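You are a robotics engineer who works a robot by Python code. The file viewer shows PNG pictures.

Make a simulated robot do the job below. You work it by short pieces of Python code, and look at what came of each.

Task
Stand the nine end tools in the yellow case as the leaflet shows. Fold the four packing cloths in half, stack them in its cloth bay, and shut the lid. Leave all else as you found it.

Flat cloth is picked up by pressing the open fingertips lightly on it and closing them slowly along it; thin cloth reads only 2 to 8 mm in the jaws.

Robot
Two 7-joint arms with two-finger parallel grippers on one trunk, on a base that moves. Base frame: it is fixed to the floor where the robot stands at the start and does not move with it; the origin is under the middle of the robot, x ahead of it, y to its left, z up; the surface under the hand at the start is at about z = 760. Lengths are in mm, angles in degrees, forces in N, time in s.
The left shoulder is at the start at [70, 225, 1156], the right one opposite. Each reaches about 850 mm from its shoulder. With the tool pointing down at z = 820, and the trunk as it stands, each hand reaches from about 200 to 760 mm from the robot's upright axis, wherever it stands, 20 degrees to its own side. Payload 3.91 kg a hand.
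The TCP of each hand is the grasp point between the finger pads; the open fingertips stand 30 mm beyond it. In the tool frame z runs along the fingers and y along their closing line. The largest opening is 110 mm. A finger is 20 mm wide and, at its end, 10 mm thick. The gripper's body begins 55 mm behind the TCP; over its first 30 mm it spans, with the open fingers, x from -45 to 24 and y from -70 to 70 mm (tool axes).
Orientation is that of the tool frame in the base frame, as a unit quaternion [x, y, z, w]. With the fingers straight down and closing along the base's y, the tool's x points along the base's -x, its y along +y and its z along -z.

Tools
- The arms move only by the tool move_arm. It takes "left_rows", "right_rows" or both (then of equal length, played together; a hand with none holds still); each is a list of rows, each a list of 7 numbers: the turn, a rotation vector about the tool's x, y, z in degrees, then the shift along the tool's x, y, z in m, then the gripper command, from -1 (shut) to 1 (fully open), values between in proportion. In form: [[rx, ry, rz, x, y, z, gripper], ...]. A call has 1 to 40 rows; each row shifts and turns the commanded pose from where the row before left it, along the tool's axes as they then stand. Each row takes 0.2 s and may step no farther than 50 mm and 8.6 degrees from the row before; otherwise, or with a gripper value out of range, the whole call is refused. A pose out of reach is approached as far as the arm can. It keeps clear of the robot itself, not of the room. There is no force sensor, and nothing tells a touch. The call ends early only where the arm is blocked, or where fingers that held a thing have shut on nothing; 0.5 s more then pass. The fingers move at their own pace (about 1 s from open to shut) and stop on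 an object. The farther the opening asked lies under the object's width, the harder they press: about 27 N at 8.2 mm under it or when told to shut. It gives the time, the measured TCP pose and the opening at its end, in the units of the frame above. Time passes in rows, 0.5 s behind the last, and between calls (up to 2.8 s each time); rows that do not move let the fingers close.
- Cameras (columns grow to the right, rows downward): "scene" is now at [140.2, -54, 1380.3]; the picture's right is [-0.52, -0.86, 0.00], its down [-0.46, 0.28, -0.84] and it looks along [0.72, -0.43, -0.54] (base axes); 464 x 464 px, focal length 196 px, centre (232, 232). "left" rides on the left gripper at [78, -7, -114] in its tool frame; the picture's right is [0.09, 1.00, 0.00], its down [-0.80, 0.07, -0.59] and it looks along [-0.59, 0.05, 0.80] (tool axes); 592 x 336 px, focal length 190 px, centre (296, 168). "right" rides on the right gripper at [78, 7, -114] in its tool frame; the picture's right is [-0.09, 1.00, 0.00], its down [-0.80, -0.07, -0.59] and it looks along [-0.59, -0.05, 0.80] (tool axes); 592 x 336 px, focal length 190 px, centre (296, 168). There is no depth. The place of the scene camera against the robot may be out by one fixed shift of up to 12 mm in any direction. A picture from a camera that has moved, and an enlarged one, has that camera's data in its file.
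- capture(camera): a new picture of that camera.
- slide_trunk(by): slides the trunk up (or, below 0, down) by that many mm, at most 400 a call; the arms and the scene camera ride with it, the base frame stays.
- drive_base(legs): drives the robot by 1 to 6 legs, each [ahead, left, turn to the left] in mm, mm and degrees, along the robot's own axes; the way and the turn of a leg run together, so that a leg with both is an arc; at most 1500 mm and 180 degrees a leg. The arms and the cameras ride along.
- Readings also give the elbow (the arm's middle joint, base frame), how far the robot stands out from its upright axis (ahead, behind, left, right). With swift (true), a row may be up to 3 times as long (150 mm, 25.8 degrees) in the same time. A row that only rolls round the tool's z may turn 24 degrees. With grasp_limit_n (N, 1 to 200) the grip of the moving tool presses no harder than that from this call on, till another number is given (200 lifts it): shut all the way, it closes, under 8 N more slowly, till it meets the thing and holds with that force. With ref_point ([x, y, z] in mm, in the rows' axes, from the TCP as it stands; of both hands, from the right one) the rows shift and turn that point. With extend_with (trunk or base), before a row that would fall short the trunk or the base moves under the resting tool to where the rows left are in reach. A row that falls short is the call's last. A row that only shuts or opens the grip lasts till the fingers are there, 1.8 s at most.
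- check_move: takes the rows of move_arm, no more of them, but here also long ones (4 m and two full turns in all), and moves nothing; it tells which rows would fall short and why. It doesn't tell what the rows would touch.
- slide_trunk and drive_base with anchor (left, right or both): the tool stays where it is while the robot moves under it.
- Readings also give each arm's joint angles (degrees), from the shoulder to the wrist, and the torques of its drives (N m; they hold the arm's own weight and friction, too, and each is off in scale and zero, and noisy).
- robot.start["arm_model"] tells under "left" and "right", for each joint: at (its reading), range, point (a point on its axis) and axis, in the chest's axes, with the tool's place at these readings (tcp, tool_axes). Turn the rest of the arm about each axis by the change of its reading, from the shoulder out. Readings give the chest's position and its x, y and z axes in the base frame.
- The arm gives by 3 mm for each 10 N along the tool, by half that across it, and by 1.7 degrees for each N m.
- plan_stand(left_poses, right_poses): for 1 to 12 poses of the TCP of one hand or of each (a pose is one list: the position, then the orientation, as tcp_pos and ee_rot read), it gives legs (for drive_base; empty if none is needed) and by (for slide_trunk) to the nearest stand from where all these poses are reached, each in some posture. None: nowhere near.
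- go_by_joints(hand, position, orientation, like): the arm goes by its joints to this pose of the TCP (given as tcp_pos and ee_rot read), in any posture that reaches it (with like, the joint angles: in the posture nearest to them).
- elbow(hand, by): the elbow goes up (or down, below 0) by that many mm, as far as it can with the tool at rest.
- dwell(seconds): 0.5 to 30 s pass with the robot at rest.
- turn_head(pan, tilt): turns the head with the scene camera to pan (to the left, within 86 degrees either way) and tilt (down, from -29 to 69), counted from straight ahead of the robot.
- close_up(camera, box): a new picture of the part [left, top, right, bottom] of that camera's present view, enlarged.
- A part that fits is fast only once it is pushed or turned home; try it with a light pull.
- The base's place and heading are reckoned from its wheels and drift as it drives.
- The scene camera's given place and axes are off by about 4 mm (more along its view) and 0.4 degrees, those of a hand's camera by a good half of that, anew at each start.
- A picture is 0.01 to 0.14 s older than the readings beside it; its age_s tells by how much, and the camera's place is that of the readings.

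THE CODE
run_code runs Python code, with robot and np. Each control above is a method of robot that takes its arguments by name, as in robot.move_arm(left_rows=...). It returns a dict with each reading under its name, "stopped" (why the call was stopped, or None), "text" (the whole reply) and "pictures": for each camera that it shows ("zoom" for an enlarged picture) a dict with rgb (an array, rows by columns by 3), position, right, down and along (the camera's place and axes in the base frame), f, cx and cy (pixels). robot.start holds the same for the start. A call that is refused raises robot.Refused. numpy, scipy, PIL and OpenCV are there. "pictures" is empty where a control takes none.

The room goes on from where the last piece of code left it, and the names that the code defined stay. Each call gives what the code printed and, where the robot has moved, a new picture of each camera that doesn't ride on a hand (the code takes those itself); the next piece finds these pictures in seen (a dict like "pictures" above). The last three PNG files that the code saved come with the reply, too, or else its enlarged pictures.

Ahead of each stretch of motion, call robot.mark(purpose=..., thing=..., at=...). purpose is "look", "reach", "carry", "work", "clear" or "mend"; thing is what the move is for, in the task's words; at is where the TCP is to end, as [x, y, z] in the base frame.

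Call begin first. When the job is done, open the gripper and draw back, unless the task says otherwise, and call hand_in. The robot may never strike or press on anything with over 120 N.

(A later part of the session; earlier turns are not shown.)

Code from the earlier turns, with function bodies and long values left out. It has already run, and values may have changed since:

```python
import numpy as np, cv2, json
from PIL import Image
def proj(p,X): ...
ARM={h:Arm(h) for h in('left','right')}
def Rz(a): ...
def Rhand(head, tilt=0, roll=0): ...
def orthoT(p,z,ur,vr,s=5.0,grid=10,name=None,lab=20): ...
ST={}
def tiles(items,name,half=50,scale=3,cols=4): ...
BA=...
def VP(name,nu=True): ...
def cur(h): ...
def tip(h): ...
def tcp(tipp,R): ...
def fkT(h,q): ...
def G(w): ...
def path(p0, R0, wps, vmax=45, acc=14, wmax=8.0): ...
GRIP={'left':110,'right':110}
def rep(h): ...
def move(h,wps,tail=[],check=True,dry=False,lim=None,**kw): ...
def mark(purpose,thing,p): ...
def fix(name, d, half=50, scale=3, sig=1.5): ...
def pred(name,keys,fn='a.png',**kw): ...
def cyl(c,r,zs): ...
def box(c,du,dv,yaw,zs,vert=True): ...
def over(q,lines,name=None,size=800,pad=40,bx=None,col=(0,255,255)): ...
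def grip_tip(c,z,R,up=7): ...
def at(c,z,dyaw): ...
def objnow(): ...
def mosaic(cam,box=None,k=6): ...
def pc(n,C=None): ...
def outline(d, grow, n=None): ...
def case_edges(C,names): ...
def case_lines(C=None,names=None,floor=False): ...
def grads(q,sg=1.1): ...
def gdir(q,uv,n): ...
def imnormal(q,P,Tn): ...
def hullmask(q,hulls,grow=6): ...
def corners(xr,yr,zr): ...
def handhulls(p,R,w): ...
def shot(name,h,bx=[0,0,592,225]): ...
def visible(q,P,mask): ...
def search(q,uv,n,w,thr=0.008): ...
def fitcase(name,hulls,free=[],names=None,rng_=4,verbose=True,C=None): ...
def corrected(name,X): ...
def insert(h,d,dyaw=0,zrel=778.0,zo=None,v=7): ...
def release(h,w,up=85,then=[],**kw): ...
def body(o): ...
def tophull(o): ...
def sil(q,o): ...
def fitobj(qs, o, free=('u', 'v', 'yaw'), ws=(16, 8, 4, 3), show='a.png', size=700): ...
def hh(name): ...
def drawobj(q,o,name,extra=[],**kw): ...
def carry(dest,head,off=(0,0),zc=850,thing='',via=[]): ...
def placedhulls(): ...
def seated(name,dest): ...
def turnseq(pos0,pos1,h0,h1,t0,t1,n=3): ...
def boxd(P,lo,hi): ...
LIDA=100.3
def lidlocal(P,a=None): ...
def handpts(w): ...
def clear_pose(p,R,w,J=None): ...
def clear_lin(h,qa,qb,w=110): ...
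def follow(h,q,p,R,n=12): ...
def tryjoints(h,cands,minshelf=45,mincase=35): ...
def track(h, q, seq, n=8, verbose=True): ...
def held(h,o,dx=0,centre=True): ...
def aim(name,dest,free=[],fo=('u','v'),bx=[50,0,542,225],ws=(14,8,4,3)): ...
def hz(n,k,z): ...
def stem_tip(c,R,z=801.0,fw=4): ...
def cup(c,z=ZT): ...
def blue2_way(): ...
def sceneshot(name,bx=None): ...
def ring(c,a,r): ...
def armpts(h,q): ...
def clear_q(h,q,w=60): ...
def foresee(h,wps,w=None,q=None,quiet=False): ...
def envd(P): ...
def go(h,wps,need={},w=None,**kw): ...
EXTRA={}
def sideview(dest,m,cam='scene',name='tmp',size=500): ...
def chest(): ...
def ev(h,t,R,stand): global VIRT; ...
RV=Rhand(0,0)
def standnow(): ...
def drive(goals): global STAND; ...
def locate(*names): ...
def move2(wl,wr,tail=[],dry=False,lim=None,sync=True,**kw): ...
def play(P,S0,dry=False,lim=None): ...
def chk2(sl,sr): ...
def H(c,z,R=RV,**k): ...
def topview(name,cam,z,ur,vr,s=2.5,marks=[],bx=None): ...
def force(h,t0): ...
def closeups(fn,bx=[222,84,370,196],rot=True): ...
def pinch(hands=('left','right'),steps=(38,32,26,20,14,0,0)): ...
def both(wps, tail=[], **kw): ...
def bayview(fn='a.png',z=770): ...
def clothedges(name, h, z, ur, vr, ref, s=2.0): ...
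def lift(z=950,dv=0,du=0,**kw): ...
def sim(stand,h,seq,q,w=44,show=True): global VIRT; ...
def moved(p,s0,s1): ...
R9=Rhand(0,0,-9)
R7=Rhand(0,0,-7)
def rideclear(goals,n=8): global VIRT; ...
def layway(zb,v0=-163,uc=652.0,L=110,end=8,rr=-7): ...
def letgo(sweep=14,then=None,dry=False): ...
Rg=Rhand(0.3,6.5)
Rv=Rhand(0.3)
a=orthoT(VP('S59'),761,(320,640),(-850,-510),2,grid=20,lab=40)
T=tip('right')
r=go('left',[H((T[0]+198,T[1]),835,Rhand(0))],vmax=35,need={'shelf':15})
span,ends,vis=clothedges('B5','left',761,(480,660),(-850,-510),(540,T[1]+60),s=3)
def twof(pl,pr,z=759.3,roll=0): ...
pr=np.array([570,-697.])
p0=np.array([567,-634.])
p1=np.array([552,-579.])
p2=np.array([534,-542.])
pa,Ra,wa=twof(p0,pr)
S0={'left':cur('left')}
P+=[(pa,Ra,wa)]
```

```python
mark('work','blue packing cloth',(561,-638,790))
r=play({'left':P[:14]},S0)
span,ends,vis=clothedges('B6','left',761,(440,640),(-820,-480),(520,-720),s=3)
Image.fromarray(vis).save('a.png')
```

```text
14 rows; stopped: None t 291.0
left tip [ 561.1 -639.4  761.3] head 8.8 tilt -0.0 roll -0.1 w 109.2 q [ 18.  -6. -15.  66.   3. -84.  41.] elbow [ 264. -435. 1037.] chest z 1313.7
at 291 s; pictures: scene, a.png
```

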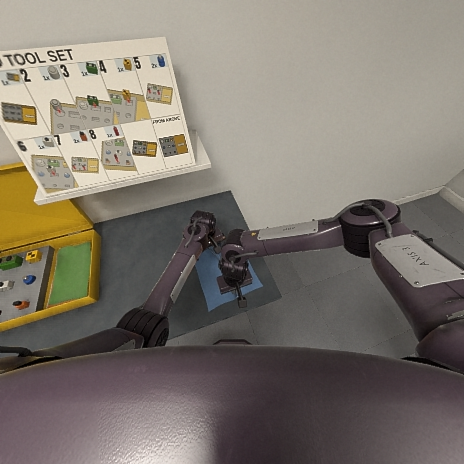

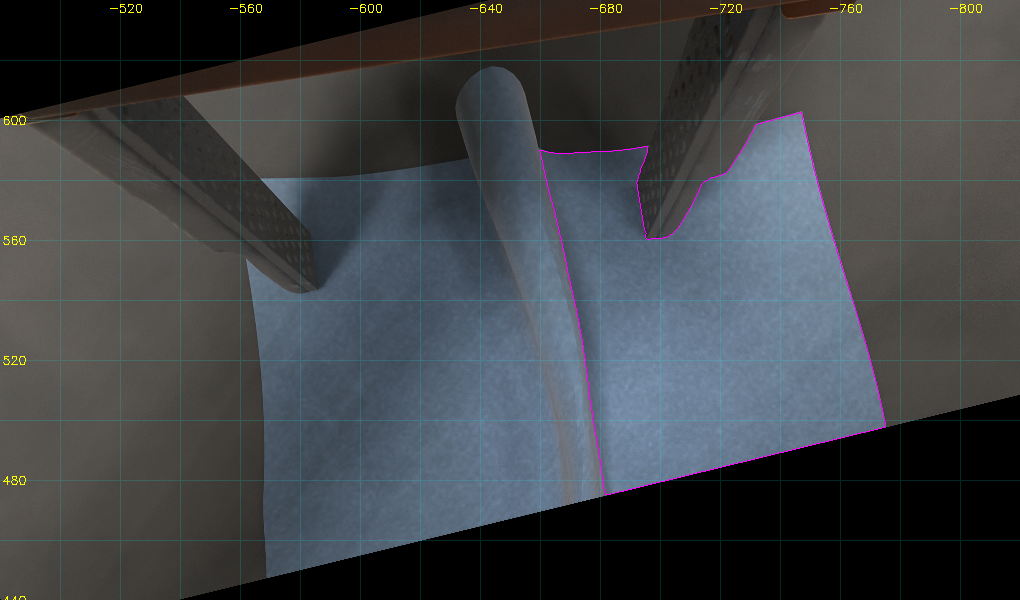

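```python
mark('reach','blue packing cloth',(567,-657,799))
R10=Rhand(9); F=(567,-656.5)
r=go('left',[H((561.5,-640),770,R10,v=6,r=3),H(F,770,R10,v=8,w=40)],vmax=20,tail=[40])
a=topview('B7','left',761,(460,640),(-820,-480),3); Image.fromarray(a).save('a.png')
```

```text
foreseen q [ 22.  -7. -16.  61.   4. -84.  42.] elbow [ 278. -448. 1045.] {'shelf': 95, 'lid': 424, 'case': 329, 'table': 3, 'wall': 275, 'margin': 16}
5 rows; stopped: None t 292.4
left tip [ 566.3 -654.9  768. ] head 8.8 tilt -0.3 roll 0.1 w 40.6 q [ 21.  -7. -16.  62.   4. -85.  41.] elbow [ 274. -446. 1044.] chest z 1313.7
   clear now {'shelf': 96, 'lid': 436, 'case': 333, 'table': 9, 'wall': 277}
at 292 s; pictures: scene, a.png
```

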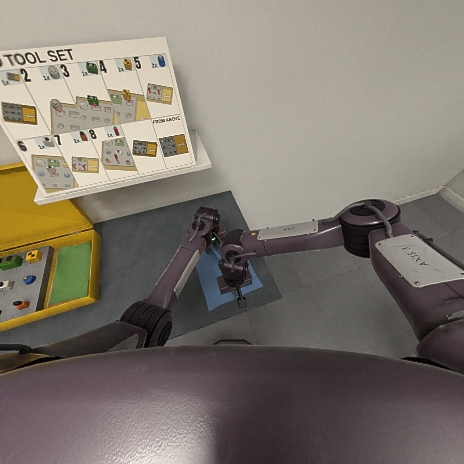

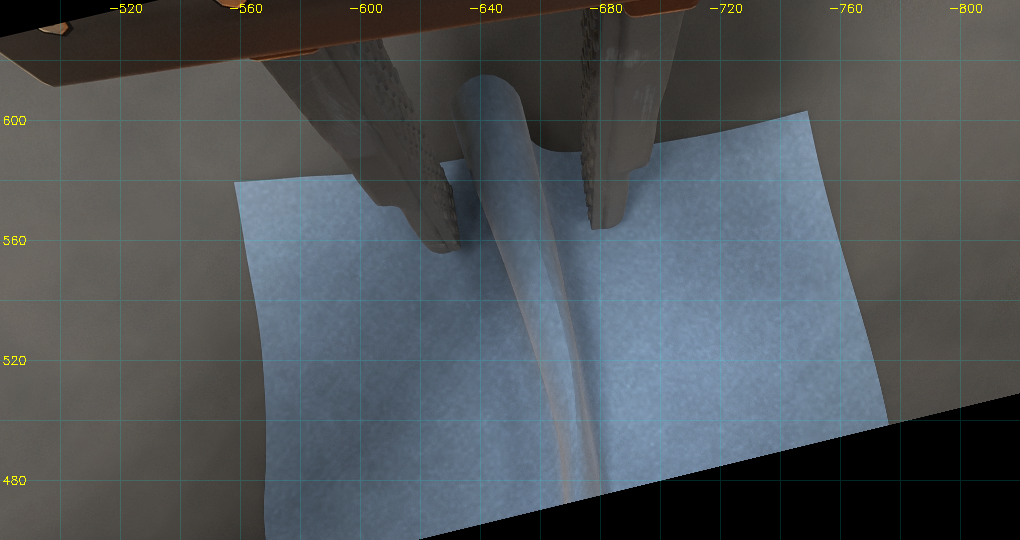

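```python
mark('work','blue packing cloth',(567,-658,799))
r=move('left',[H((567,-658.5),769.5,R10,v=2,w=24)],tail=[12,0],lim=200)
GRIP['left']=0
a=topview('B8','left',761,(460,640),(-820,-480),3); b=topview('B9','right',761,(320,440),(-820,-480),3); Image.fromarray(np.vstack([a,b])).save('a.png'); rep('right')
```

```text
4 rows; stopped: None t 298.5
left tip [ 567.3 -658.4  769.4] head 9.4 tilt -0.0 roll -0.1 w 2.9 q [ 22.  -7. -16.  62.   4. -84.  42.] elbow [ 275. -447. 1044.] chest z 1313.7
right tip [ 370.7 -681.6  766.5] head 0.3 tilt -0.4 roll -0.1 w 2.2 q [  68.   10. -113.   85.  -61.  -19.  145.] elbow [ 269. -914. 1196.] chest z 1313.7
at 299 s; pictures: scene, a.png
```

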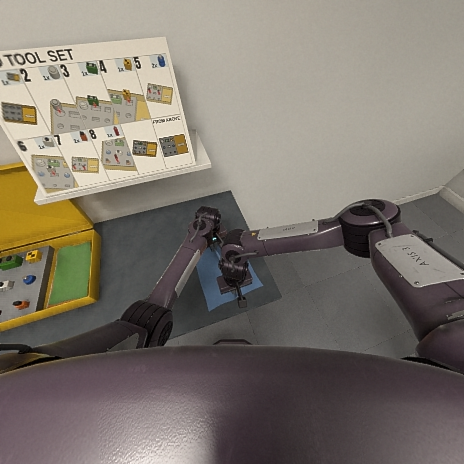

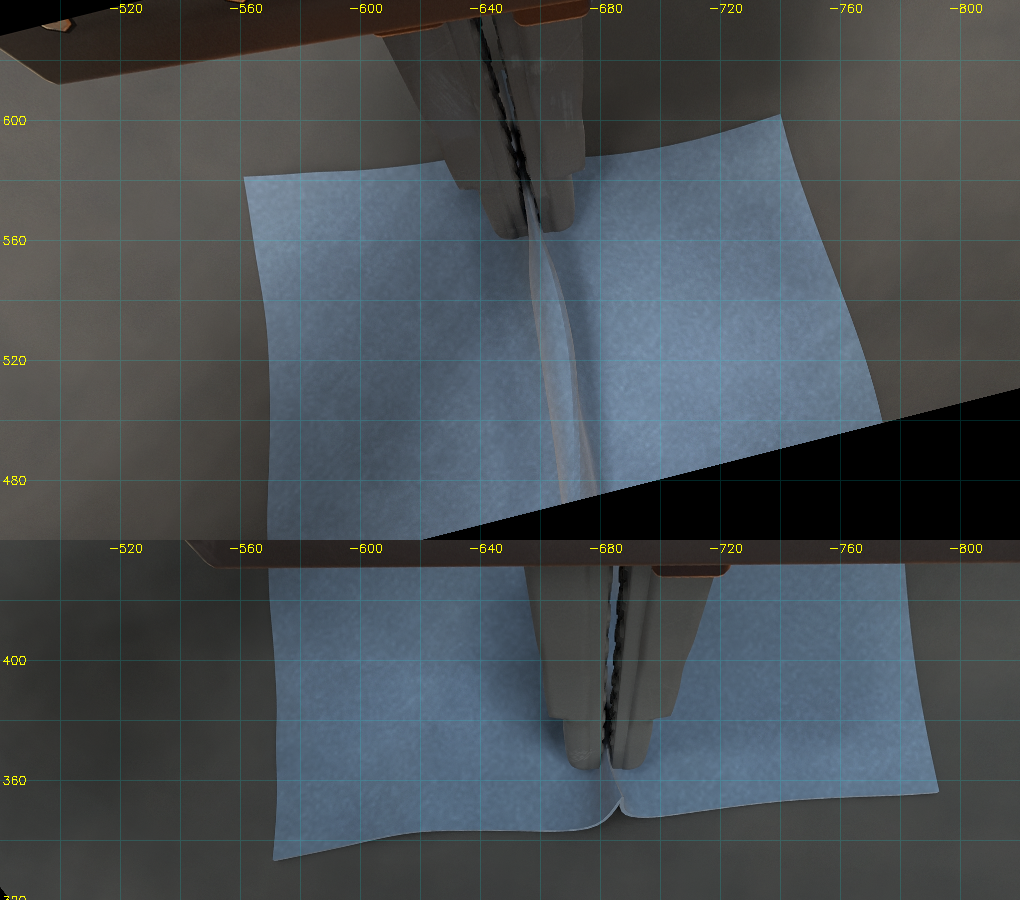

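```python
mark('carry','blue packing cloth',(372,-678,984))
r=move2([H((567.5,-662),800,Rhand(7),r=20,v=12),H((570,-678),943)],[H((371,-681),803,RV,r=20,v=12),H((372,-678),954)],vmax=22,acc=6)
L=robot.capture(camera='left')['pictures']['left']['rgb']; Rr=robot.capture(camera='right')['pictures']['right']['rgb']
Image.fromarray(np.vstack([L,Rr])).save('a.png')
gl=[(45,15,-21),(128,31,-21)]
rideclear(gl,n=16)
```

```text
13 rows; stopped: None t 301.6
left tip [ 569.4 -679.1  943.1] head -0.0 tilt 0.0 roll 0.2 w 2.9 q [  27.   -8.  -18.   82.    2. -110.   37.] elbow [ 295. -463. 1062.] chest z 1317.3
right tip [ 371.6 -678.8  954. ] head 0.1 tilt -0.1 roll -0.1 w 2.2 q [  94.   14. -107.  109.  -74.   -2.  166.] elbow [ 284. -937. 1332.] chest z 1317.3
{('left', 'shelf'): 22, ('left', 'lid'): 138, ('left', 'case'): 124, ('left', 'table'): 186, ('left', 'wall'): 185, ('right', 'shelf'): 174, ('right', 'lid'): 333, ('right', 'case'): 137, ('right', 'table'): 196, ('right', 'wall'): 379}
at 302 s; pictures: scene, a.png
```

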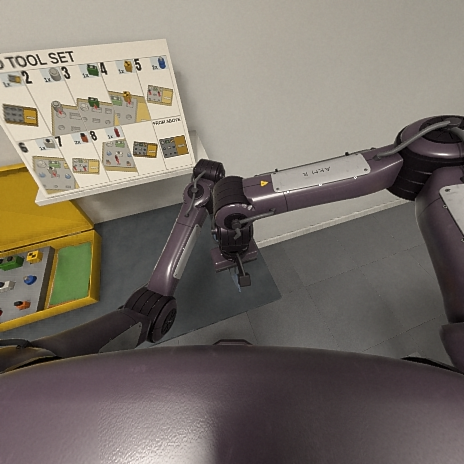

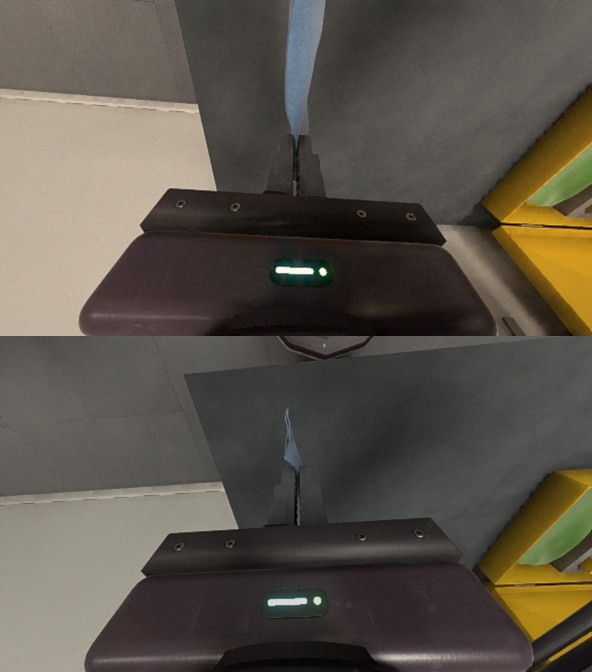

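```python
gl=[(40,22,-21),(127,35,-21)]
if rideclear(gl,n=16)>15:
    mark('carry','blue packing cloth',(464,-96,984))
    drive(gl)
    q=sceneshot('S60',[60,90,400,330])
    pred('S60',['foamBR','yBR','p6BL','p8BL','cFR','tFR','h1','h2','tabTL','tabTR','cFL','lidBL'],half=40,scale=3,cols=6)
```

```text
{('left', 'shelf'): 27, ('left', 'lid'): 139, ('left', 'case'): 124, ('left', 'table'): 186, ('left', 'wall'): 186, ('right', 'shelf'): 176, ('right', 'lid'): 334, ('right', 'case'): 137, ('right', 'table'): 196, ('right', 'wall'): 380}
drove [[-192.  551.   -2.]
 [  77.   43.    0.]] None t 306.2 stand [111.8  33.6 -20.9]
['foamBR', 'yBR', 'p6BL', 'p8BL', 'cFR', 'tFR', 'h1', 'h2', 'tabTL', 'tabTR', 'cFL', 'lidBL']
at 307 s; pictures: scene, a.png
```

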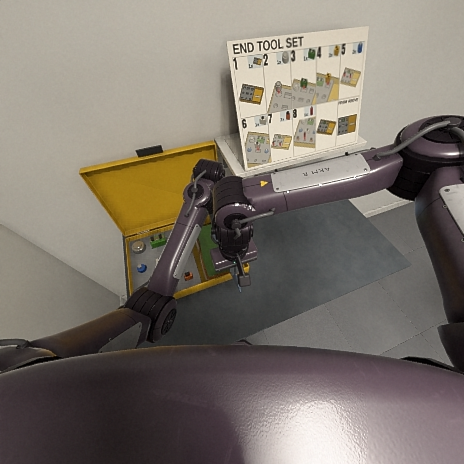

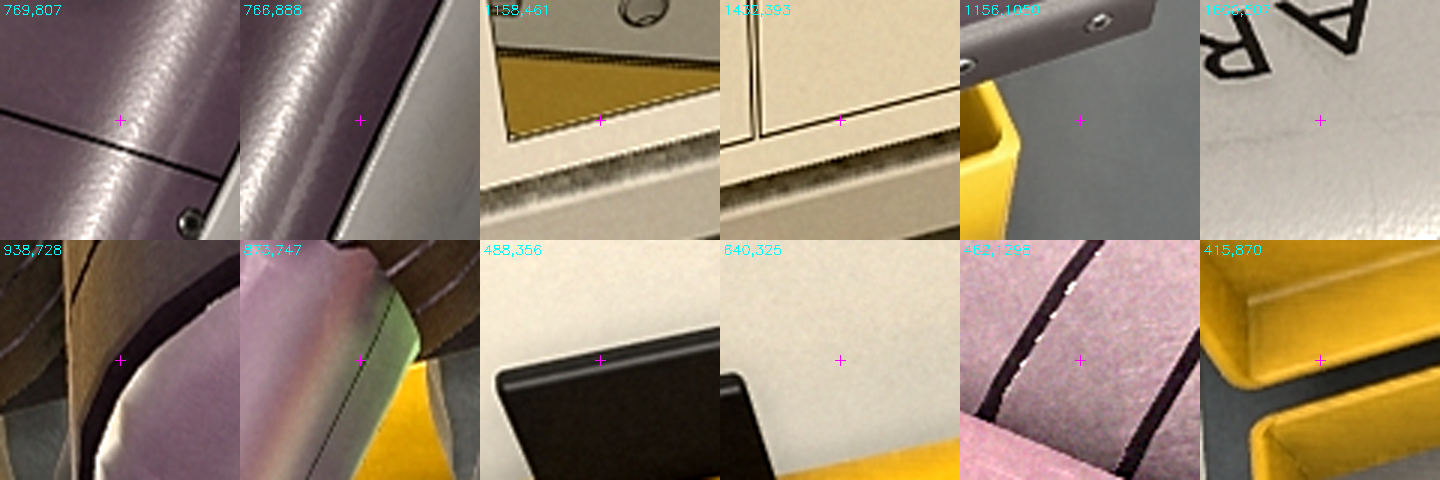

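```python
fix('S60',{'p6BL':(510,141),'p8BL':(757,139),'tabTL':(497,376),'tabTR':(740,375)},half=40); locate('S60')
pred('S60',['cFR','lidBL','cBL','greytop','gTL','blue1','blue2','oRTL','oLTL','tabBL','tabBR','redtop'],half=40,scale=3,cols=6)
print(tip('left'),tip('right'))
b=topview('tmpL60','left',823,(600,830),(-220,240),2,bx=[0,0,592,336]); c=topview('tmpR60','right',823,(470,600),(-220,240),2,bx=[0,0,592,336])
Image.fromarray(np.vstack([b,c])).save('b.png')
```

```text
stand offset [-0.05 -2.5   0.29] rms 0.62 stand [110.5  16.4 -20.9]
['cFR', 'lidBL', 'cBL', 'greytop', 'gTL', 'blue1', 'blue2', 'oRTL', 'oLTL', 'tabBL', 'tabBR', 'redtop']
[ 648.  -122.2  943.3] [ 450.4 -115.4  953.9]
at 307 s; pictures: a.png, b.png
```

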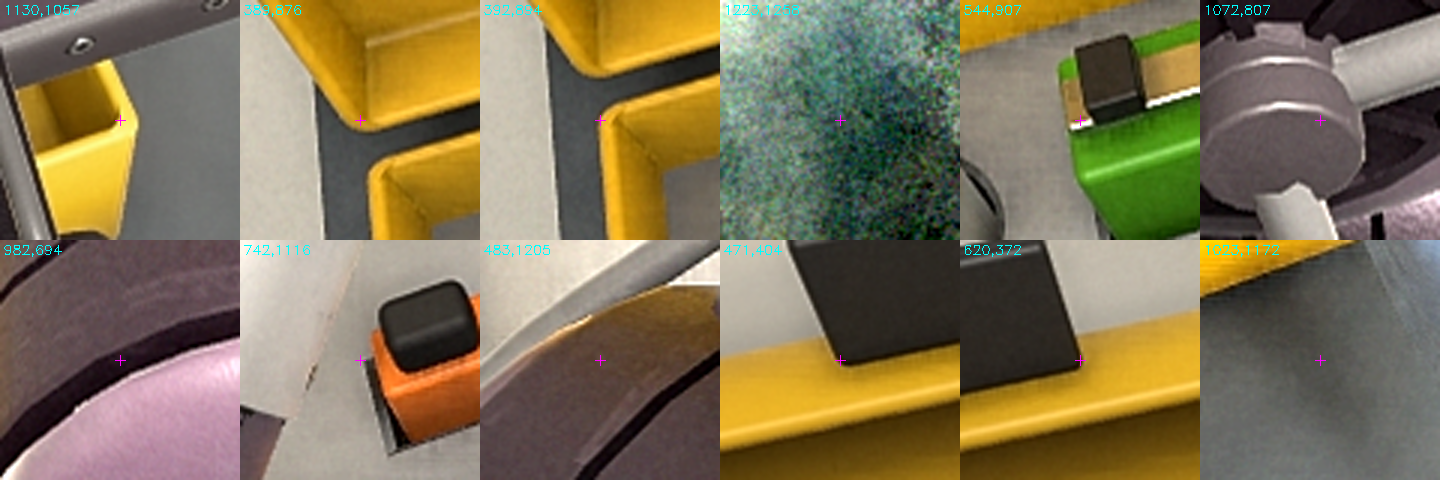

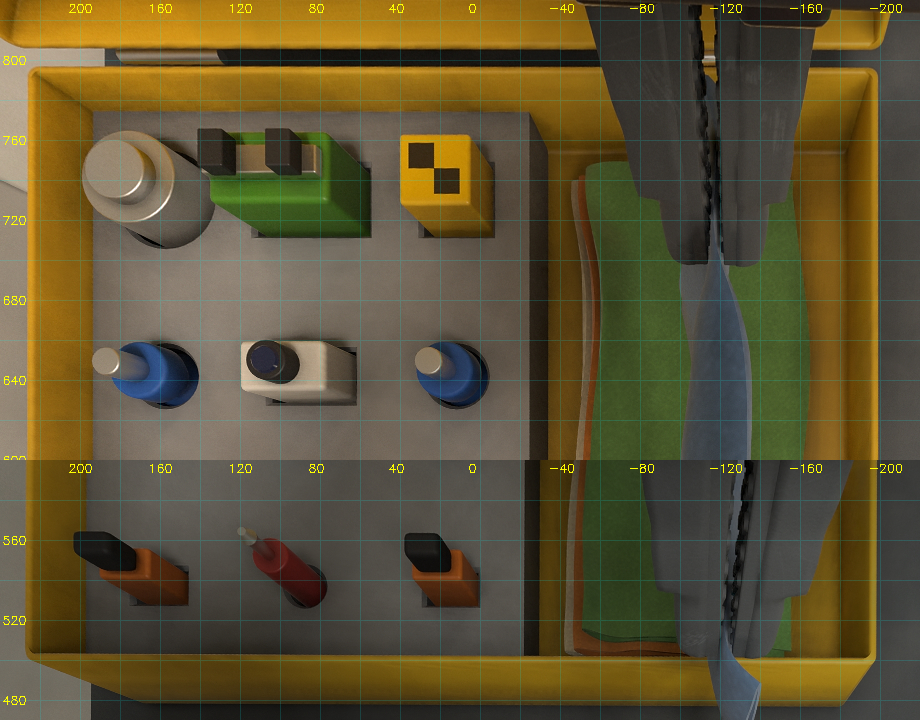

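```python
def layway2(zb,uN,uF,LL=99,LR=111,v0=-163,end=8,rr=-3,rl=-12):
    W={}
    for h,u,L,ro in(('left',uF,LL,rl),('right',uN,LR,rr)):
        Rh=Rhand(0,0,ro)
        W[h]=[H((u,-122),tip(h)[2],Rh,r=22,v=24),H((u,v0-9),zb+L+9,Rh,r=5,v=16),H((u,v0+L+1),zb+end,Rh,v=11)]
    return W
for rr in (-4,0):
    W=layway2(777,555,752.5,rr=rr)
    for h in W: foresee(h,W[h])
    move2(W['left'],W['right'],vmax=24,acc=5,dry=True)
    W2={h:W[h]+[dict(p=W[h][-1]['p']+[0,24 if h=='left' else 12,7],R=(R9 if h=='left' else Rhand(0,0,rr+2)),v=6),dict(p=W[h][-1]['p']+[0,25 if h=='left' else 13,30],R=(R7 if h=='left' else Rhand(0,0,rr+3)),v=12)] for h in W}
    move2(W2['left'],W2['right'],vmax=24,acc=5,dry=True)
```

```text
foreseen q [ 35.  -6.   9.  45.  -5. -76.  22.] elbow [ 425.  108. 1084.] {'shelf': 20, 'lid': 23, 'case': 31, 'table': 22, 'wall': 94, 'margin': 7}
foreseen q [  73.  -18. -123.   51.  -62.    1.  144.] elbow [ 386. -209. 1226.] {'shelf': 79, 'lid': 208, 'case': 25, 'table': 23, 'wall': 290, 'margin': 5}
28 rows: every row is in reach
33 rows: every row is in reach
foreseen q [ 35.  -6.   9.  45.  -5. -76.  22.] elbow [ 425.  108. 1084.] {'shelf': 20, 'lid': 23, 'case': 31, 'table': 22, 'wall': 94, 'margin': 7}
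foreseen q [  73.  -14. -121.   54.  -59.    1.  142.] elbow [ 386. -230. 1225.] {'shelf': 78, 'lid': 209, 'case': 27, 'table': 24, 'wall': 290, 'margin': 9}
28 rows: every row is in reach
33 rows: every row is in reach
at 307 s; pictures: scene
```

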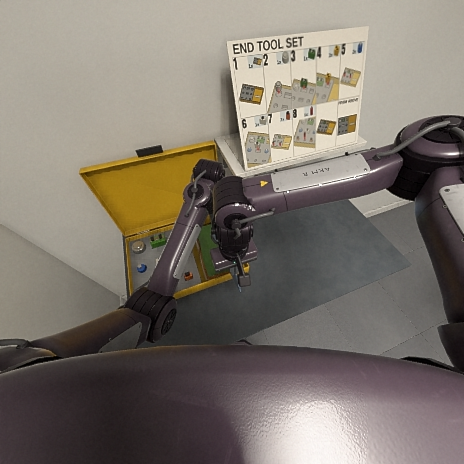

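```python
W=layway2(777,555,752.5,rr=-3)
mark('carry','blue packing cloth',(555,-50,815))
r=move2(W['left'],W['right'],vmax=24,acc=5)
bayview('a.png',779)
```

```text
28 rows; stopped: None t 313.5
left tip [752.1 -64.4 785.6] head -0.2 tilt 0.1 roll -12.1 w 2.9 q [ 34.  -7.   9.  47.  -4. -76.  21.] elbow [ 418.  106. 1083.] chest z 1317.4
right tip [555.1 -50.6 785.1] head 0.1 tilt -0.2 roll -3.0 w 2.2 q [  70.  -16. -115.   50.  -65.   -5.  139.] elbow [ 378. -220. 1213.] chest z 1317.4
at 314 s; pictures: scene, a.png
```

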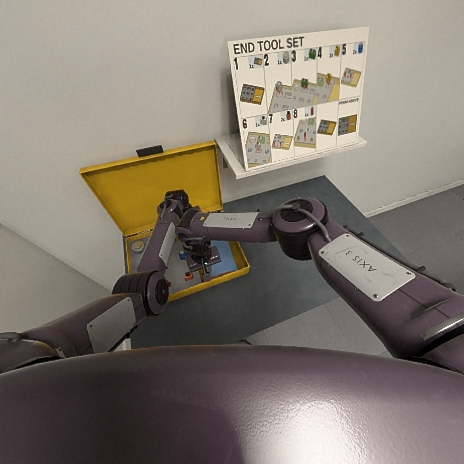

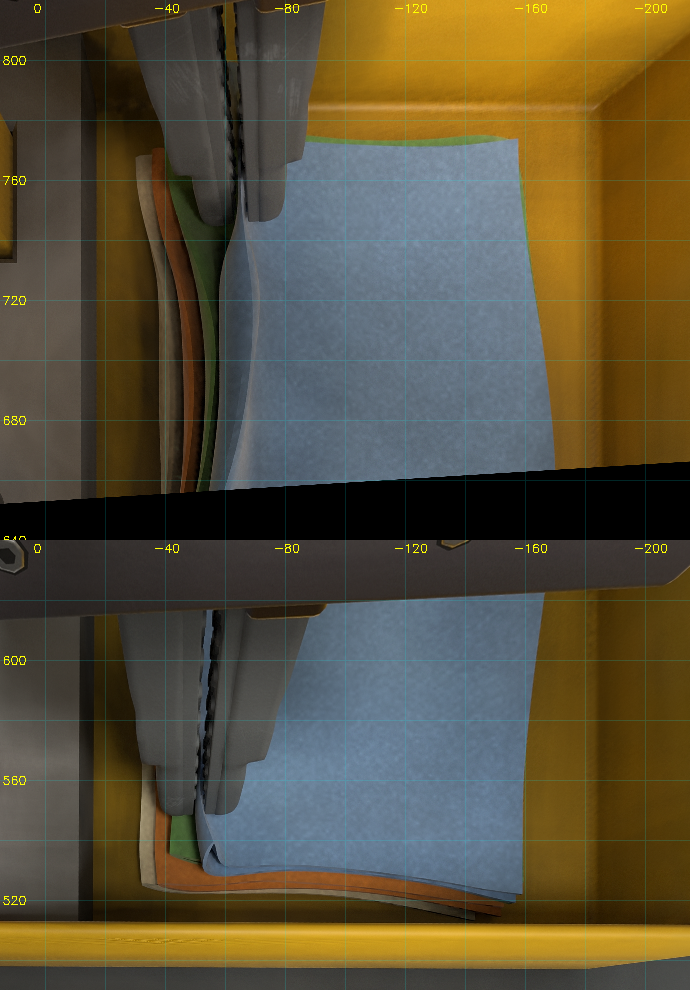

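```python
for k in ('tabTL','tabTR','tabBL','tabBR','h1','h2','lidBL','lidBR','cBL','cBR','cFL','cFR'): print(k,np.round(BA['pts'][k],1))
print(LIDA, EXTRA.keys())
q=sceneshot('S61',[70,130,240,250]); Image.fromarray(q['rgb']).save('a.png')
```

```text
tabTL [ 862.3   55.5 1143.7]
tabTR [ 862.3  -23.8 1143.1]
tabBL [ 857.    55.8 1121.9]
tabBR [ 857.7  -23.2 1121.3]
h1 [ 804.7 -149.1  822.6]
h2 [803.7 -98.1 823.7]
lidBL [806.6 228.6 829.5]
lidBR [ 809.3 -196.5  826.3]
cBL [794.2 229.  825.8]
cBR [ 797.9 -195.1  821.3]
cFL [506.5 229.3 820. ]
cFR [ 505.1 -194.4  822.1]
100.3 dict_keys([])
at 314 s; pictures: a.png
```

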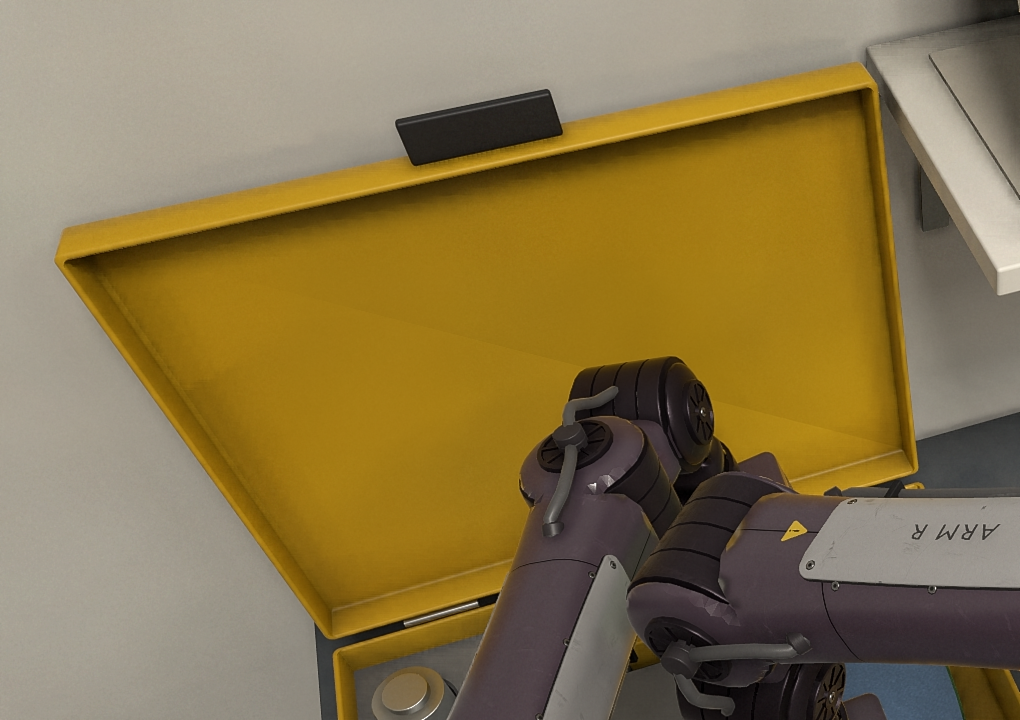

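```python
BA['pts']['lidTR']=np.array([856.,-197,1119]); BA['pts']['lidTL']=np.array([856.,231,1119])
items=[]; meta=[]
for n,k in [('S61','lidTR'),('S54','lidTR'),('S55','lidTR'),('S53','lidTR'),('S60','lidTR'),('S61','lidTL'),('S60','lidTL'),('S61','tabTR'),('S54','tabTR'),('S55','tabTR')]:
    q=VP(n); uv=proj(q,BA['pts'][k]); Hh,Ww=q['rgb'].shape[:2]
    if 0<=uv[0]<Ww and 0<=uv[1]<Hh: items.append((q,uv)); meta.append((n,k,np.floor(uv)))
tiles(items,'a.png',half=60,scale=3,cols=4); print(meta)
```

```text
[('S61', 'lidTR', array([866.,  73.])), ('S54', 'lidTR', array([440., 423.])), ('S55', 'lidTR', array([438., 317.])), ('S53', 'lidTR', array([592.,  82.])), ('S60', 'lidTR', array([925., 313.])), ('S61', 'lidTL', array([ 57., 246.])), ('S60', 'lidTL', array([115., 487.])), ('S61', 'tabTR', array([550.,  90.])), ('S54', 'tabTR', array([ 45., 449.])), ('S55', 'tabTR', array([ 79., 331.]))]
at 314 s; pictures: a.png
```

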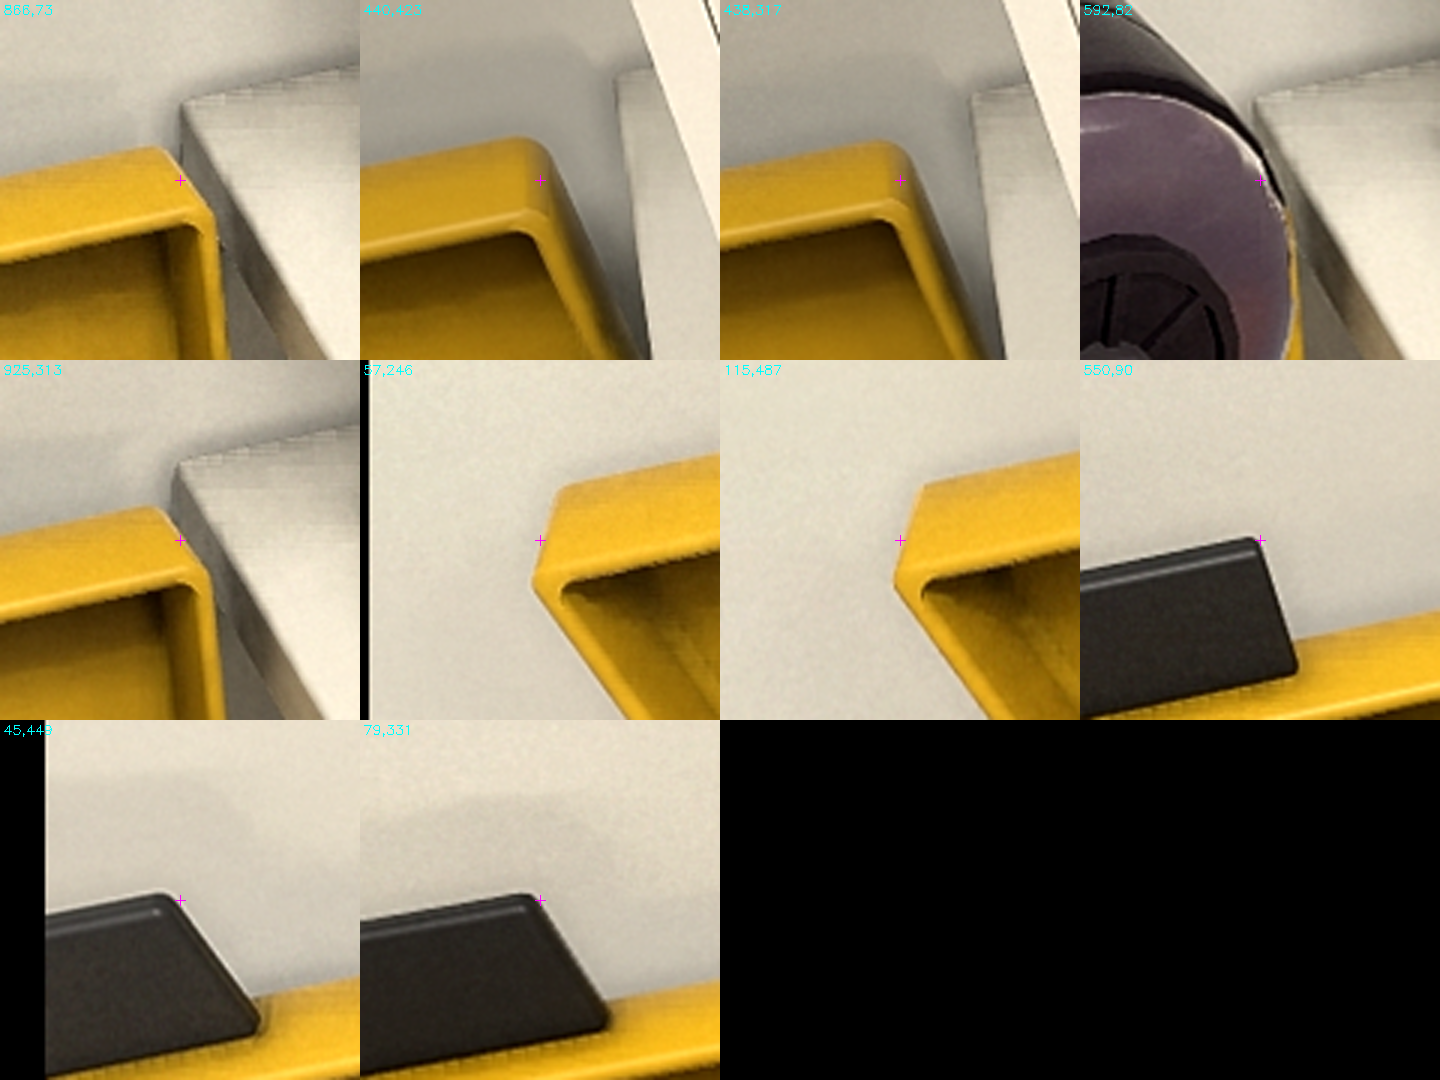

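```python
def tri(obs):
    A=np.zeros((3,3)); b=np.zeros(3)
    for (n,k,uv),(x,y) in obs:
        q=VP(n); u=uv[0]+x/3-60; v=uv[1]+y/3-60
        d=np.array(q['along'])+np.array(q['right'])*(u-q['cx'])/q['f']+np.array(q['down'])*(v-q['cy'])/q['f']; d/=np.linalg.norm(d); M=np.eye(3)-np.outer(d,d); A+=M; b+=M@np.array(q['position'])
    return np.linalg.solve(A,b)
m=[meta[i] for i in (0,1,2,4)]
for nm,xy in [('inner',[(197,229),(173,233),(174,222),(190,226)]),('outer rim',[(211,213),(181,208),(181,198),(205,209)]),('back',[(165,146),(178,135),(178,137),(160,144)])]:
    p=tri(list(zip(m,xy))); print(nm,p.round(1),lidlocal(p,98).round(1))
m=[meta[i] for i in (7,8,9)]
for nm,xy in [('tab top front',[(176,186),(165,187),(171,185)]),('tab base',[(218,312),(260,311),(248,305)])]:
    p=tri(list(zip(m,xy))); print(nm,p.round(1),lidlocal(p,98).round(1))
```

```text
inner [ 841.7 -194.6 1118.8] [ 297.7 -194.6   -3.8]
outer rim [ 841.4 -197.6 1122.4] [ 301.2 -197.6   -4.6]
back [ 869.8 -197.5 1119.2] [ 302.  -197.5   24. ]
tab top front [ 859.   -22.9 1144.6] [325.6 -22.9   9.8]
tab base [ 855.2  -23.2 1122.9] [303.6 -23.2   9.1]
at 314 s; pictures: none, as the robot has not moved
```

```python
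LIDA=97.1
def _envd(P):
    L=lidlocal(P)
    lid=np.min([boxd(L,(3,-198,24),(302,232,28.5)),boxd(L,(3,-198,0),(302,-193,28.5)),boxd(L,(3,227,0),(302,232,28.5)),boxd(L,(3,-198,0),(8,232,28.5)),boxd(L,(297,-198,0),(302,232,28.5))],0)
    tab=boxd(L,(302,-24,14),(325.5,56,19))
    case=np.min([boxd(P,(503,-198,760),(508,232,823)),boxd(P,(795,-198,760),(801,232,823)),boxd(P,(503,-197,760),(801,-192,823)),boxd(P,(503,227,760),(801,232,823)),boxd(P,(503,-12,760),(801,232,798))],0)
    return {'shelf':np.minimum(boxd(P,(677,-705,1083),(900,-203,1108)),boxd(P,(680,-670,1108),(900,-238,1450))),'lid':lid,'tab':tab,'case':case,'table':boxd(P,(297,-845,730),(900,268,761)),'wall':np.minimum(897-P[...,0],588-P[...,1])}
HG=np.array([804,16,823.5])
def lidpt(a,r,n):
    a=np.radians(a); return HG+r*np.array([-np.cos(a),0,np.sin(a)])+n*np.array([np.sin(a),0,np.cos(a)])
def Rlid(g,sg): return Rhand(0,90-g)@Rz(90*sg)
def cage(a,g,w,s,side,sg,gap=0):
    # side +1: the far/upper finger's face touches the tab's end; -1: the near/lower finger's face does
    gr=np.radians(g); d=np.array([np.cos(gr),0,-np.sin(gr)]); c=np.array([np.sin(gr),0,np.cos(gr)])
    E=lidpt(a,325.5,19 if side>0 else 14); t=E+s*d-side*(w/2-gap)*c
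    return t,Rlid(g,sg)
qL0,_=foresee('left',[H((752,-40),792,R9),H((752,-39),815,R7),H((735,-30),880,R7)],w=16)
for sg in (1,-1):
  for st in [(-20,16,-21),(20,16,-21),(110,16,-21)]:
    print(sg,st); s0=standnow()
    q,_=foresee('left',[H((700,10),1100,Rlid(62,sg))],q=qL0,quiet=True)
    seq=[((760,16),1175,Rlid(60,sg))]
    for a,g,w,s,sd in [(97,60,50,15,1),(86,68,16,12,1),(60,62,14,13,-1),(30,52,25,14,-1),(0,45,43,18,-1)]:
        t,R=cage(a,g,w,s,sd,sg); seq.append((t[:2],t[2],R))
    VIRT=st+(1317,)
    for c,z,R in seq:
        q,cl=foresee('left',[H(c,z,R)],q=q,quiet=True,w=30); print('   ',np.round(c),round(z),q.round(),'elbow',fkT('left',q)[2][3].round(),'wrist',fkT('left',q)[2][5].round(),'margin',cl['margin'],'wall',cl['wall'])
    VIRT=None
```

```text
foreseen q [ 28.  -6.   4.  71.  -3. -96.  23.] elbow [ 398.  121. 1063.] {'shelf': 140, 'lid': 28, 'tab': 74, 'case': 9, 'table': 24, 'wall': 96, 'margin': 17}
1 (-20, 16, -21)
    [760  16] 1175 [ 56.   7.  -1.  71. -22. -99. -51.] elbow [ 381.  141. 1169.] wrist [ 650.   16. 1365.] margin 2 wall 115
    [848.  16.] 1119 [ 71.  10. -10.  35. -16. -76. -55.] elbow [ 411.  143. 1240.] wrist [ 738.   16. 1309.] margin 19 wall 27
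    [797.  16.] 1135 [ 66.   8.  -2.  47. -21. -93. -53.] elbow [ 402.  137. 1218.] wrist [ 715.   16. 1339.] margin 22 wall 35
    [666.  16.] 1104 [  36.    3.    0.   95.  -26. -105.  -47.] elbow [ 311.  148. 1086.] wrist [ 562.   16. 1298.] margin 10 wall 94
    [548.  16.] 995 [  8.  26. -21. 119. -23. -90. -20.] elbow [ 225.  294. 1049.] wrist [ 412.   16. 1168.] margin 11 wall 226
    [506.  16.] 840 [ 41.  47. -93. 105.  11. -73.   7.] elbow [ 335.  340. 1151.] wrist [351.  16. 995.] margin 26 wall 159
1 (20, 16, -21)
    [760  16] 1175 [  50.    5.   -0.   82.  -23. -105.  -51.] elbow [ 401.  137. 1141.] wrist [ 650.   16. 1365.] margin 2 wall 115
    [848.  16.] 1119 [ 60.  10.  -6.  55. -20. -86. -51.] elbow [ 432.  152. 1186.] wrist [ 738.   16. 1309.] margin 13 wall 27
    [797.  16.] 1135 [  58.    6.    1.   63.  -22. -101.  -53.] elbow [ 422.  134. 1175.] wrist [ 715.   16. 1339.] margin 14 wall 35
    [666.  16.] 1104 [  30.    2.   -1.  104.  -25. -109.  -47.] elbow [ 326.  148. 1068.] wrist [ 562.   16. 1298.] margin 6 wall 94
    [548.  16.] 995 [  5.  28. -23. 125. -25. -92. -14.] elbow [ 253.  311. 1051.] wrist [ 412.   16. 1168.] margin 8 wall 209
    [506.  16.] 840 [  53.   45. -107.  110.   -2.  -78.   29.] elbow [ 401.  324. 1176.] wrist [351.  16. 995.] margin 20 wall 153
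1 (110, 16, -21)
    [760  16] 1175 [  38.    9.  -10.  105.   -0. -114.  -63.] elbow [ 458.  168. 1096.] wrist [ 649.   17. 1362.] margin -3 wall 113
    [848.  16.] 1119 [ 43.   9.  -8.  85.  -1. -99. -65.] elbow [ 473.  162. 1113.] wrist [ 738.   16. 1309.] margin 3 wall 27
    [797.  16.] 1135 [  43.    6.   -6.   90.   -0. -112.  -67.] elbow [ 469.  149. 1111.] wrist [ 715.   16. 1339.] margin 3 wall 35
    [666.  16.] 1104 [  19.   12.  -15.  123.   -0. -114.  -55.] elbow [ 384.  211. 1045.] wrist [ 560.   19. 1294.] margin -5 wall 94
    [548.  16.] 995 [  9.  43. -46. 137.  -8. -99.  -6.] elbow [ 371.  366. 1094.] wrist [ 412.   16. 1168.] margin 4 wall 154
    [506.  16.] 840 [  51.   39. -110.  116.  -30.  -91.   61.] elbow [ 493.  295. 1158.] wrist [351.  16. 996.] margin 9 wall 146
-1 (-20, 16, -21)
    [760  16] 1175 [ 56.   9. -12.  72.  17. -99.  98.] elbow [ 381.  147. 1168.] wrist [ 650.   16. 1366.] margin 2 wall 115
    [848.  16.] 1119 [ 70.   5.  -6.  36.  11. -77.  98.] elbow [ 403.  121. 1233.] wrist [ 738.   16. 1309.] margin 19 wall 27
    [797.  16.] 1135 [ 66.   5.  -7.  48.  13. -93.  97.] elbow [ 397.  125. 1212.] wrist [ 715.   16. 1339.] margin 22 wall 35
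    [666.  16.] 1104 [  37.   12.  -16.   95.   21. -105.  103.] elbow [ 326.  187. 1093.] wrist [ 562.   16. 1298.] margin 10 wall 94
    [548.  16.] 995 [ 13.  32. -38. 118.  29. -90. 124.] elbow [ 250.  313. 1067.] wrist [ 412.   16. 1168.] margin 12 wall 207
    [506.  16.] 840 [ 17.  39. -70. 103.  46. -67. 140.] elbow [ 262.  334. 1084.] wrist [351.  16. 996.] margin 27 wall 177
-1 (20, 16, -21)
    [760  16] 1175 [  51.   11.  -14.   83.   18. -105.  100.] elbow [ 409.  161. 1145.] wrist [ 650.   16. 1366.] margin 2 wall 115
    [848.  16.] 1119 [ 59.   6.  -8.  55.  15. -86.  98.] elbow [ 425.  133. 1180.] wrist [ 738.   16. 1309.] margin 13 wall 27
    [797.  16.] 1135 [  57.    7.   -9.   64.   16. -101.   97.] elbow [ 422.  137. 1173.] wrist [ 715.   16. 1339.] margin 14 wall 35
    [666.  16.] 1104 [  32.   15.  -19.  104.   21. -109.  106.] elbow [ 353.  206. 1082.] wrist [ 562.   16. 1298.] margin 6 wall 94
    [548.  16.] 995 [ 14.  39. -45. 125.  27. -93. 135.] elbow [ 297.  340. 1085.] wrist [ 412.   16. 1168.] margin 8 wall 180
    [506.  16.] 840 [  39.   44. -101.  108.   42.  -76.  165.] elbow [ 368.  331. 1136.] wrist [351.  16. 996.] margin 7 wall 157
-1 (110, 16, -21)
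    [760  16] 1175 [  38.    9.  -10.  105.   -0. -114.  117.] elbow [ 458.  168. 1096.] wrist [ 649.   17. 1362.] margin -3 wall 113
    [848.  16.] 1119 [ 43.   9.  -8.  85.  -1. -99. 115.] elbow [ 473.  162. 1113.] wrist [ 738.   16. 1309.] margin 3 wall 27
    [797.  16.] 1135 [  43.    6.   -6.   90.   -0. -112.  113.] elbow [ 469.  149. 1112.] wrist [ 715.   16. 1339.] margin 3 wall 35
    [666.  16.] 1104 [  19.   12.  -15.  123.   -0. -114.  125.] elbow [ 384.  211. 1045.] wrist [ 560.   19. 1294.] margin -5 wall 94
    [548.  16.] 995 [ 12.  45. -50. 137.  -2. -99. 171.] elbow [ 382.  369. 1102.] wrist [ 412.   16. 1168.] margin 1 wall 151
    [506.  16.] 840 [  62.   23. -145.  111.   73.  -95.  171.] elbow [ 520.  215. 1173.] wrist [351.  16. 996.] margin 1 wall 149
at 314 s; pictures: none, as the robot has not moved
```

```python
def letgo(then,sw={'left':24,'right':12},dry=False):
    P={};S0={}
    for h in ARM:
        S0[h]=cur(h); p,R=S0[h]; Ra,Rb=(R9,R7) if h=='left' else (Rhand(0,0,-1),Rhand(0,0,0))
        wp=[dict(p=p+[0,sw[h],6],R=Ra,v=6,r=4,w=16),dict(p=p+[0,sw[h]+1,30],R=Rb,v=12,r=10)]+then[h]
        P[h]=[(p,R,16)]+path(p,R,wp,vmax=38,acc=10)
    n=max(len(x) for x in P.values())
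    for h in P: P[h]+=[P[h][-1]]*(n-len(P[h]))
    return play(P,S0,dry)
wl=[H((742,-35),885,Rhand(0,3,-4),r=35,w=30),H((765,16),1040,Rlid(55,1),w=50)]
wr=[H((545,-60),880,RV,r=35,w=44),H((440,-330),905,Rhand(-10,0),w=60)]
foresee('left',[H((752,-38),792,R9),H((752,-37),815,R7)]+wl[:1],w=16); foresee('left',wl,w=50)
foresee('right',[H((555,-38),792,RV),H((555,-37),815,RV)]+wr[:1],w=16); foresee('right',wr,w=60)
letgo({'left':wl,'right':wr},dry=True)
```

```text
foreseen q [ 29.  -4.  -2.  71.  -1. -95.  25.] elbow [ 404.  128. 1064.] {'shelf': 127, 'lid': 28, 'tab': 76, 'case': 7, 'table': 24, 'wall': 96, 'margin': 17}
foreseen q [ 23.  10.  -6. 103. -42. -94. -24.] elbow [ 403.  204. 1052.] {'shelf': 104, 'lid': 41, 'tab': 64, 'case': 11, 'table': 36, 'wall': 96, 'margin': 16}
foreseen q [  80.   -4. -106.   72.  -72.   -5.  146.] elbow [ 388. -282. 1262.] {'shelf': 137, 'lid': 210, 'tab': 244, 'case': 8, 'table': 26, 'wall': 285, 'margin': 8}
foreseen q [  87.   48. -109.  106.  -70.   -8.  136.] elbow [ 225. -489. 1300.] {'shelf': 128, 'lid': 214, 'tab': 246, 'case': 2, 'table': 39, 'wall': 287, 'margin': 10}
24 rows: every row is in reach
at 314 s; pictures: scene
```

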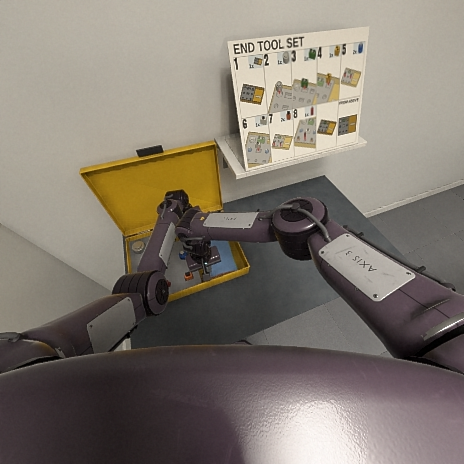

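```python
wl=[H((742,-38),885,Rhand(0,3,-4),r=35),H((765,16),1040,Rlid(55,1),w=50)]
wr=[H((548,-55),880,RV,r=35),H((440,-330),905,Rhand(-10,0),w=80)]
mark('clear','blue packing cloth',(440,-330,935))
r=letgo({'left':wl,'right':wr})
q=sceneshot('S62',[110,190,270,320]); Image.fromarray(q['rgb']).save('a.png')
b=orthoT(q,779,(490,820),(-215,15),2.5,grid=20,lab=40); Image.fromarray(b).save('b.png')
```

```text
24 rows; stopped: None t 322.4
left tip [ 765.    15.9 1039.6] head -90.0 tilt -0.1 roll 34.9 w 49.9 q [  99.   42. -107.  100.  -71.  -29.   76.] elbow [ 542.  294. 1350.] chest z 1317.1
right tip [ 438.4 -329.9  904.8] head -10.3 tilt 0.0 roll 0.0 w 79.9 q [  86.   48. -108.  107.  -70.   -8.  137.] elbow [ 220. -491. 1298.] chest z 1317.1
at 322 s; pictures: scene, a.png, b.png
```

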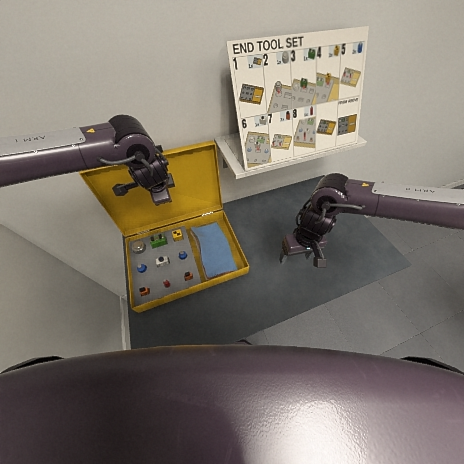

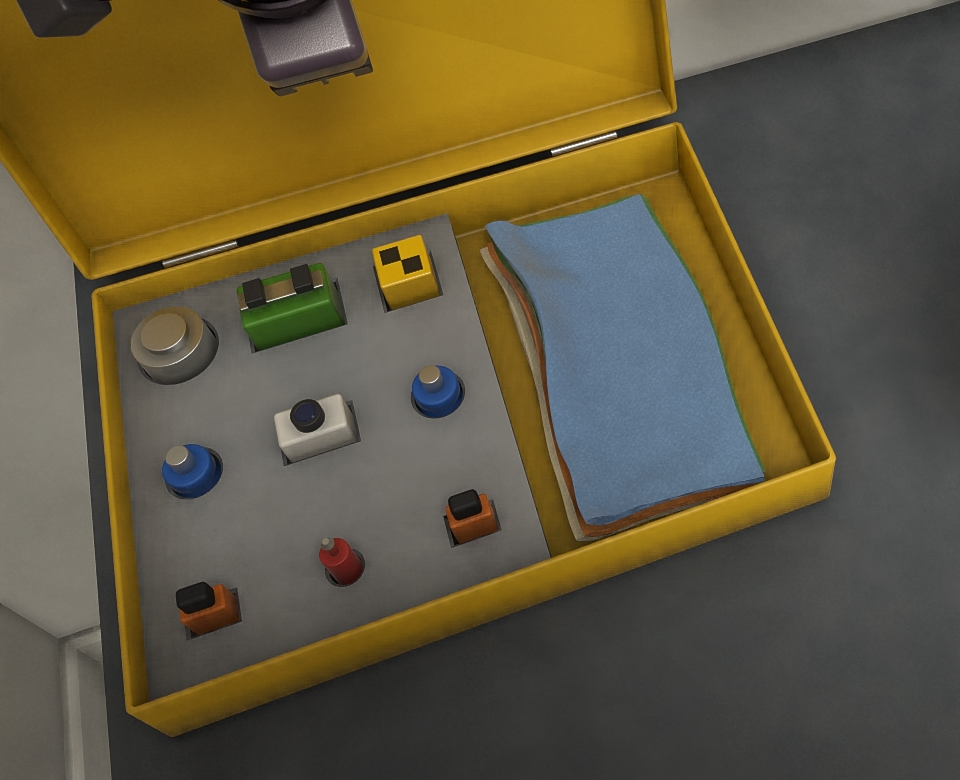

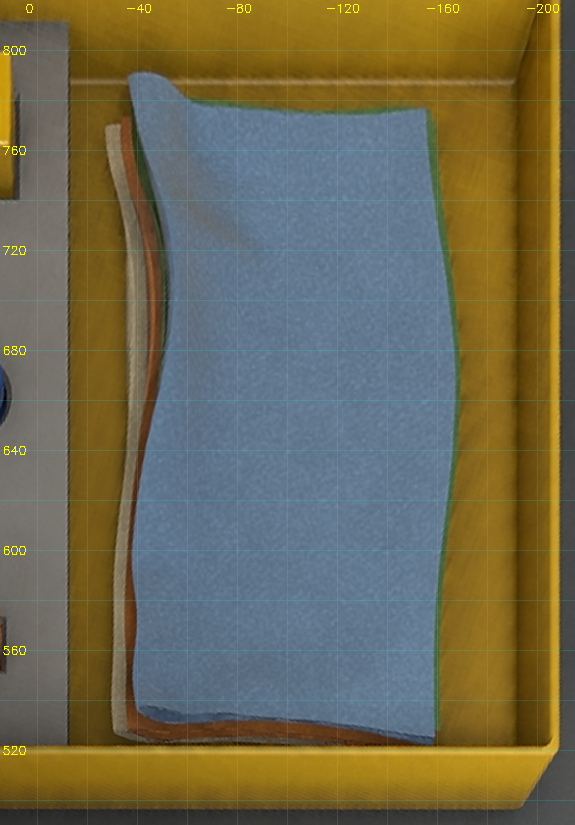

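```python
z=robot.close_up(camera='scene',box=[222,22,376,176])['pictures']['zoom']['rgb']; Image.fromarray(z).save('a.png'); print(z.shape)
shot('L62','left',[0,0,592,336]); ql=VP('L62',False)
uv=proj(ql,np.array([760,-70,785.])); print(uv,ql['rgb'].shape)
L=robot.capture(camera='left')['pictures']['left']['rgb']; Rr=robot.capture(camera='right')['pictures']['right']['rgb']
Image.fromarray(np.vstack([L,Rr])).save('b.png')
b=orthoT(ql,779,(690,820),(-215,15),4,grid=20,lab=40); Image.fromarray(b).save('c.png'); print(ql['position'])
```

```text
(464, 464, 3)
[1296.   755.8] (2016, 3552, 3)
[ 676.3   96.8 1153.7]
at 322 s; pictures: a.png, b.png, c.png
```

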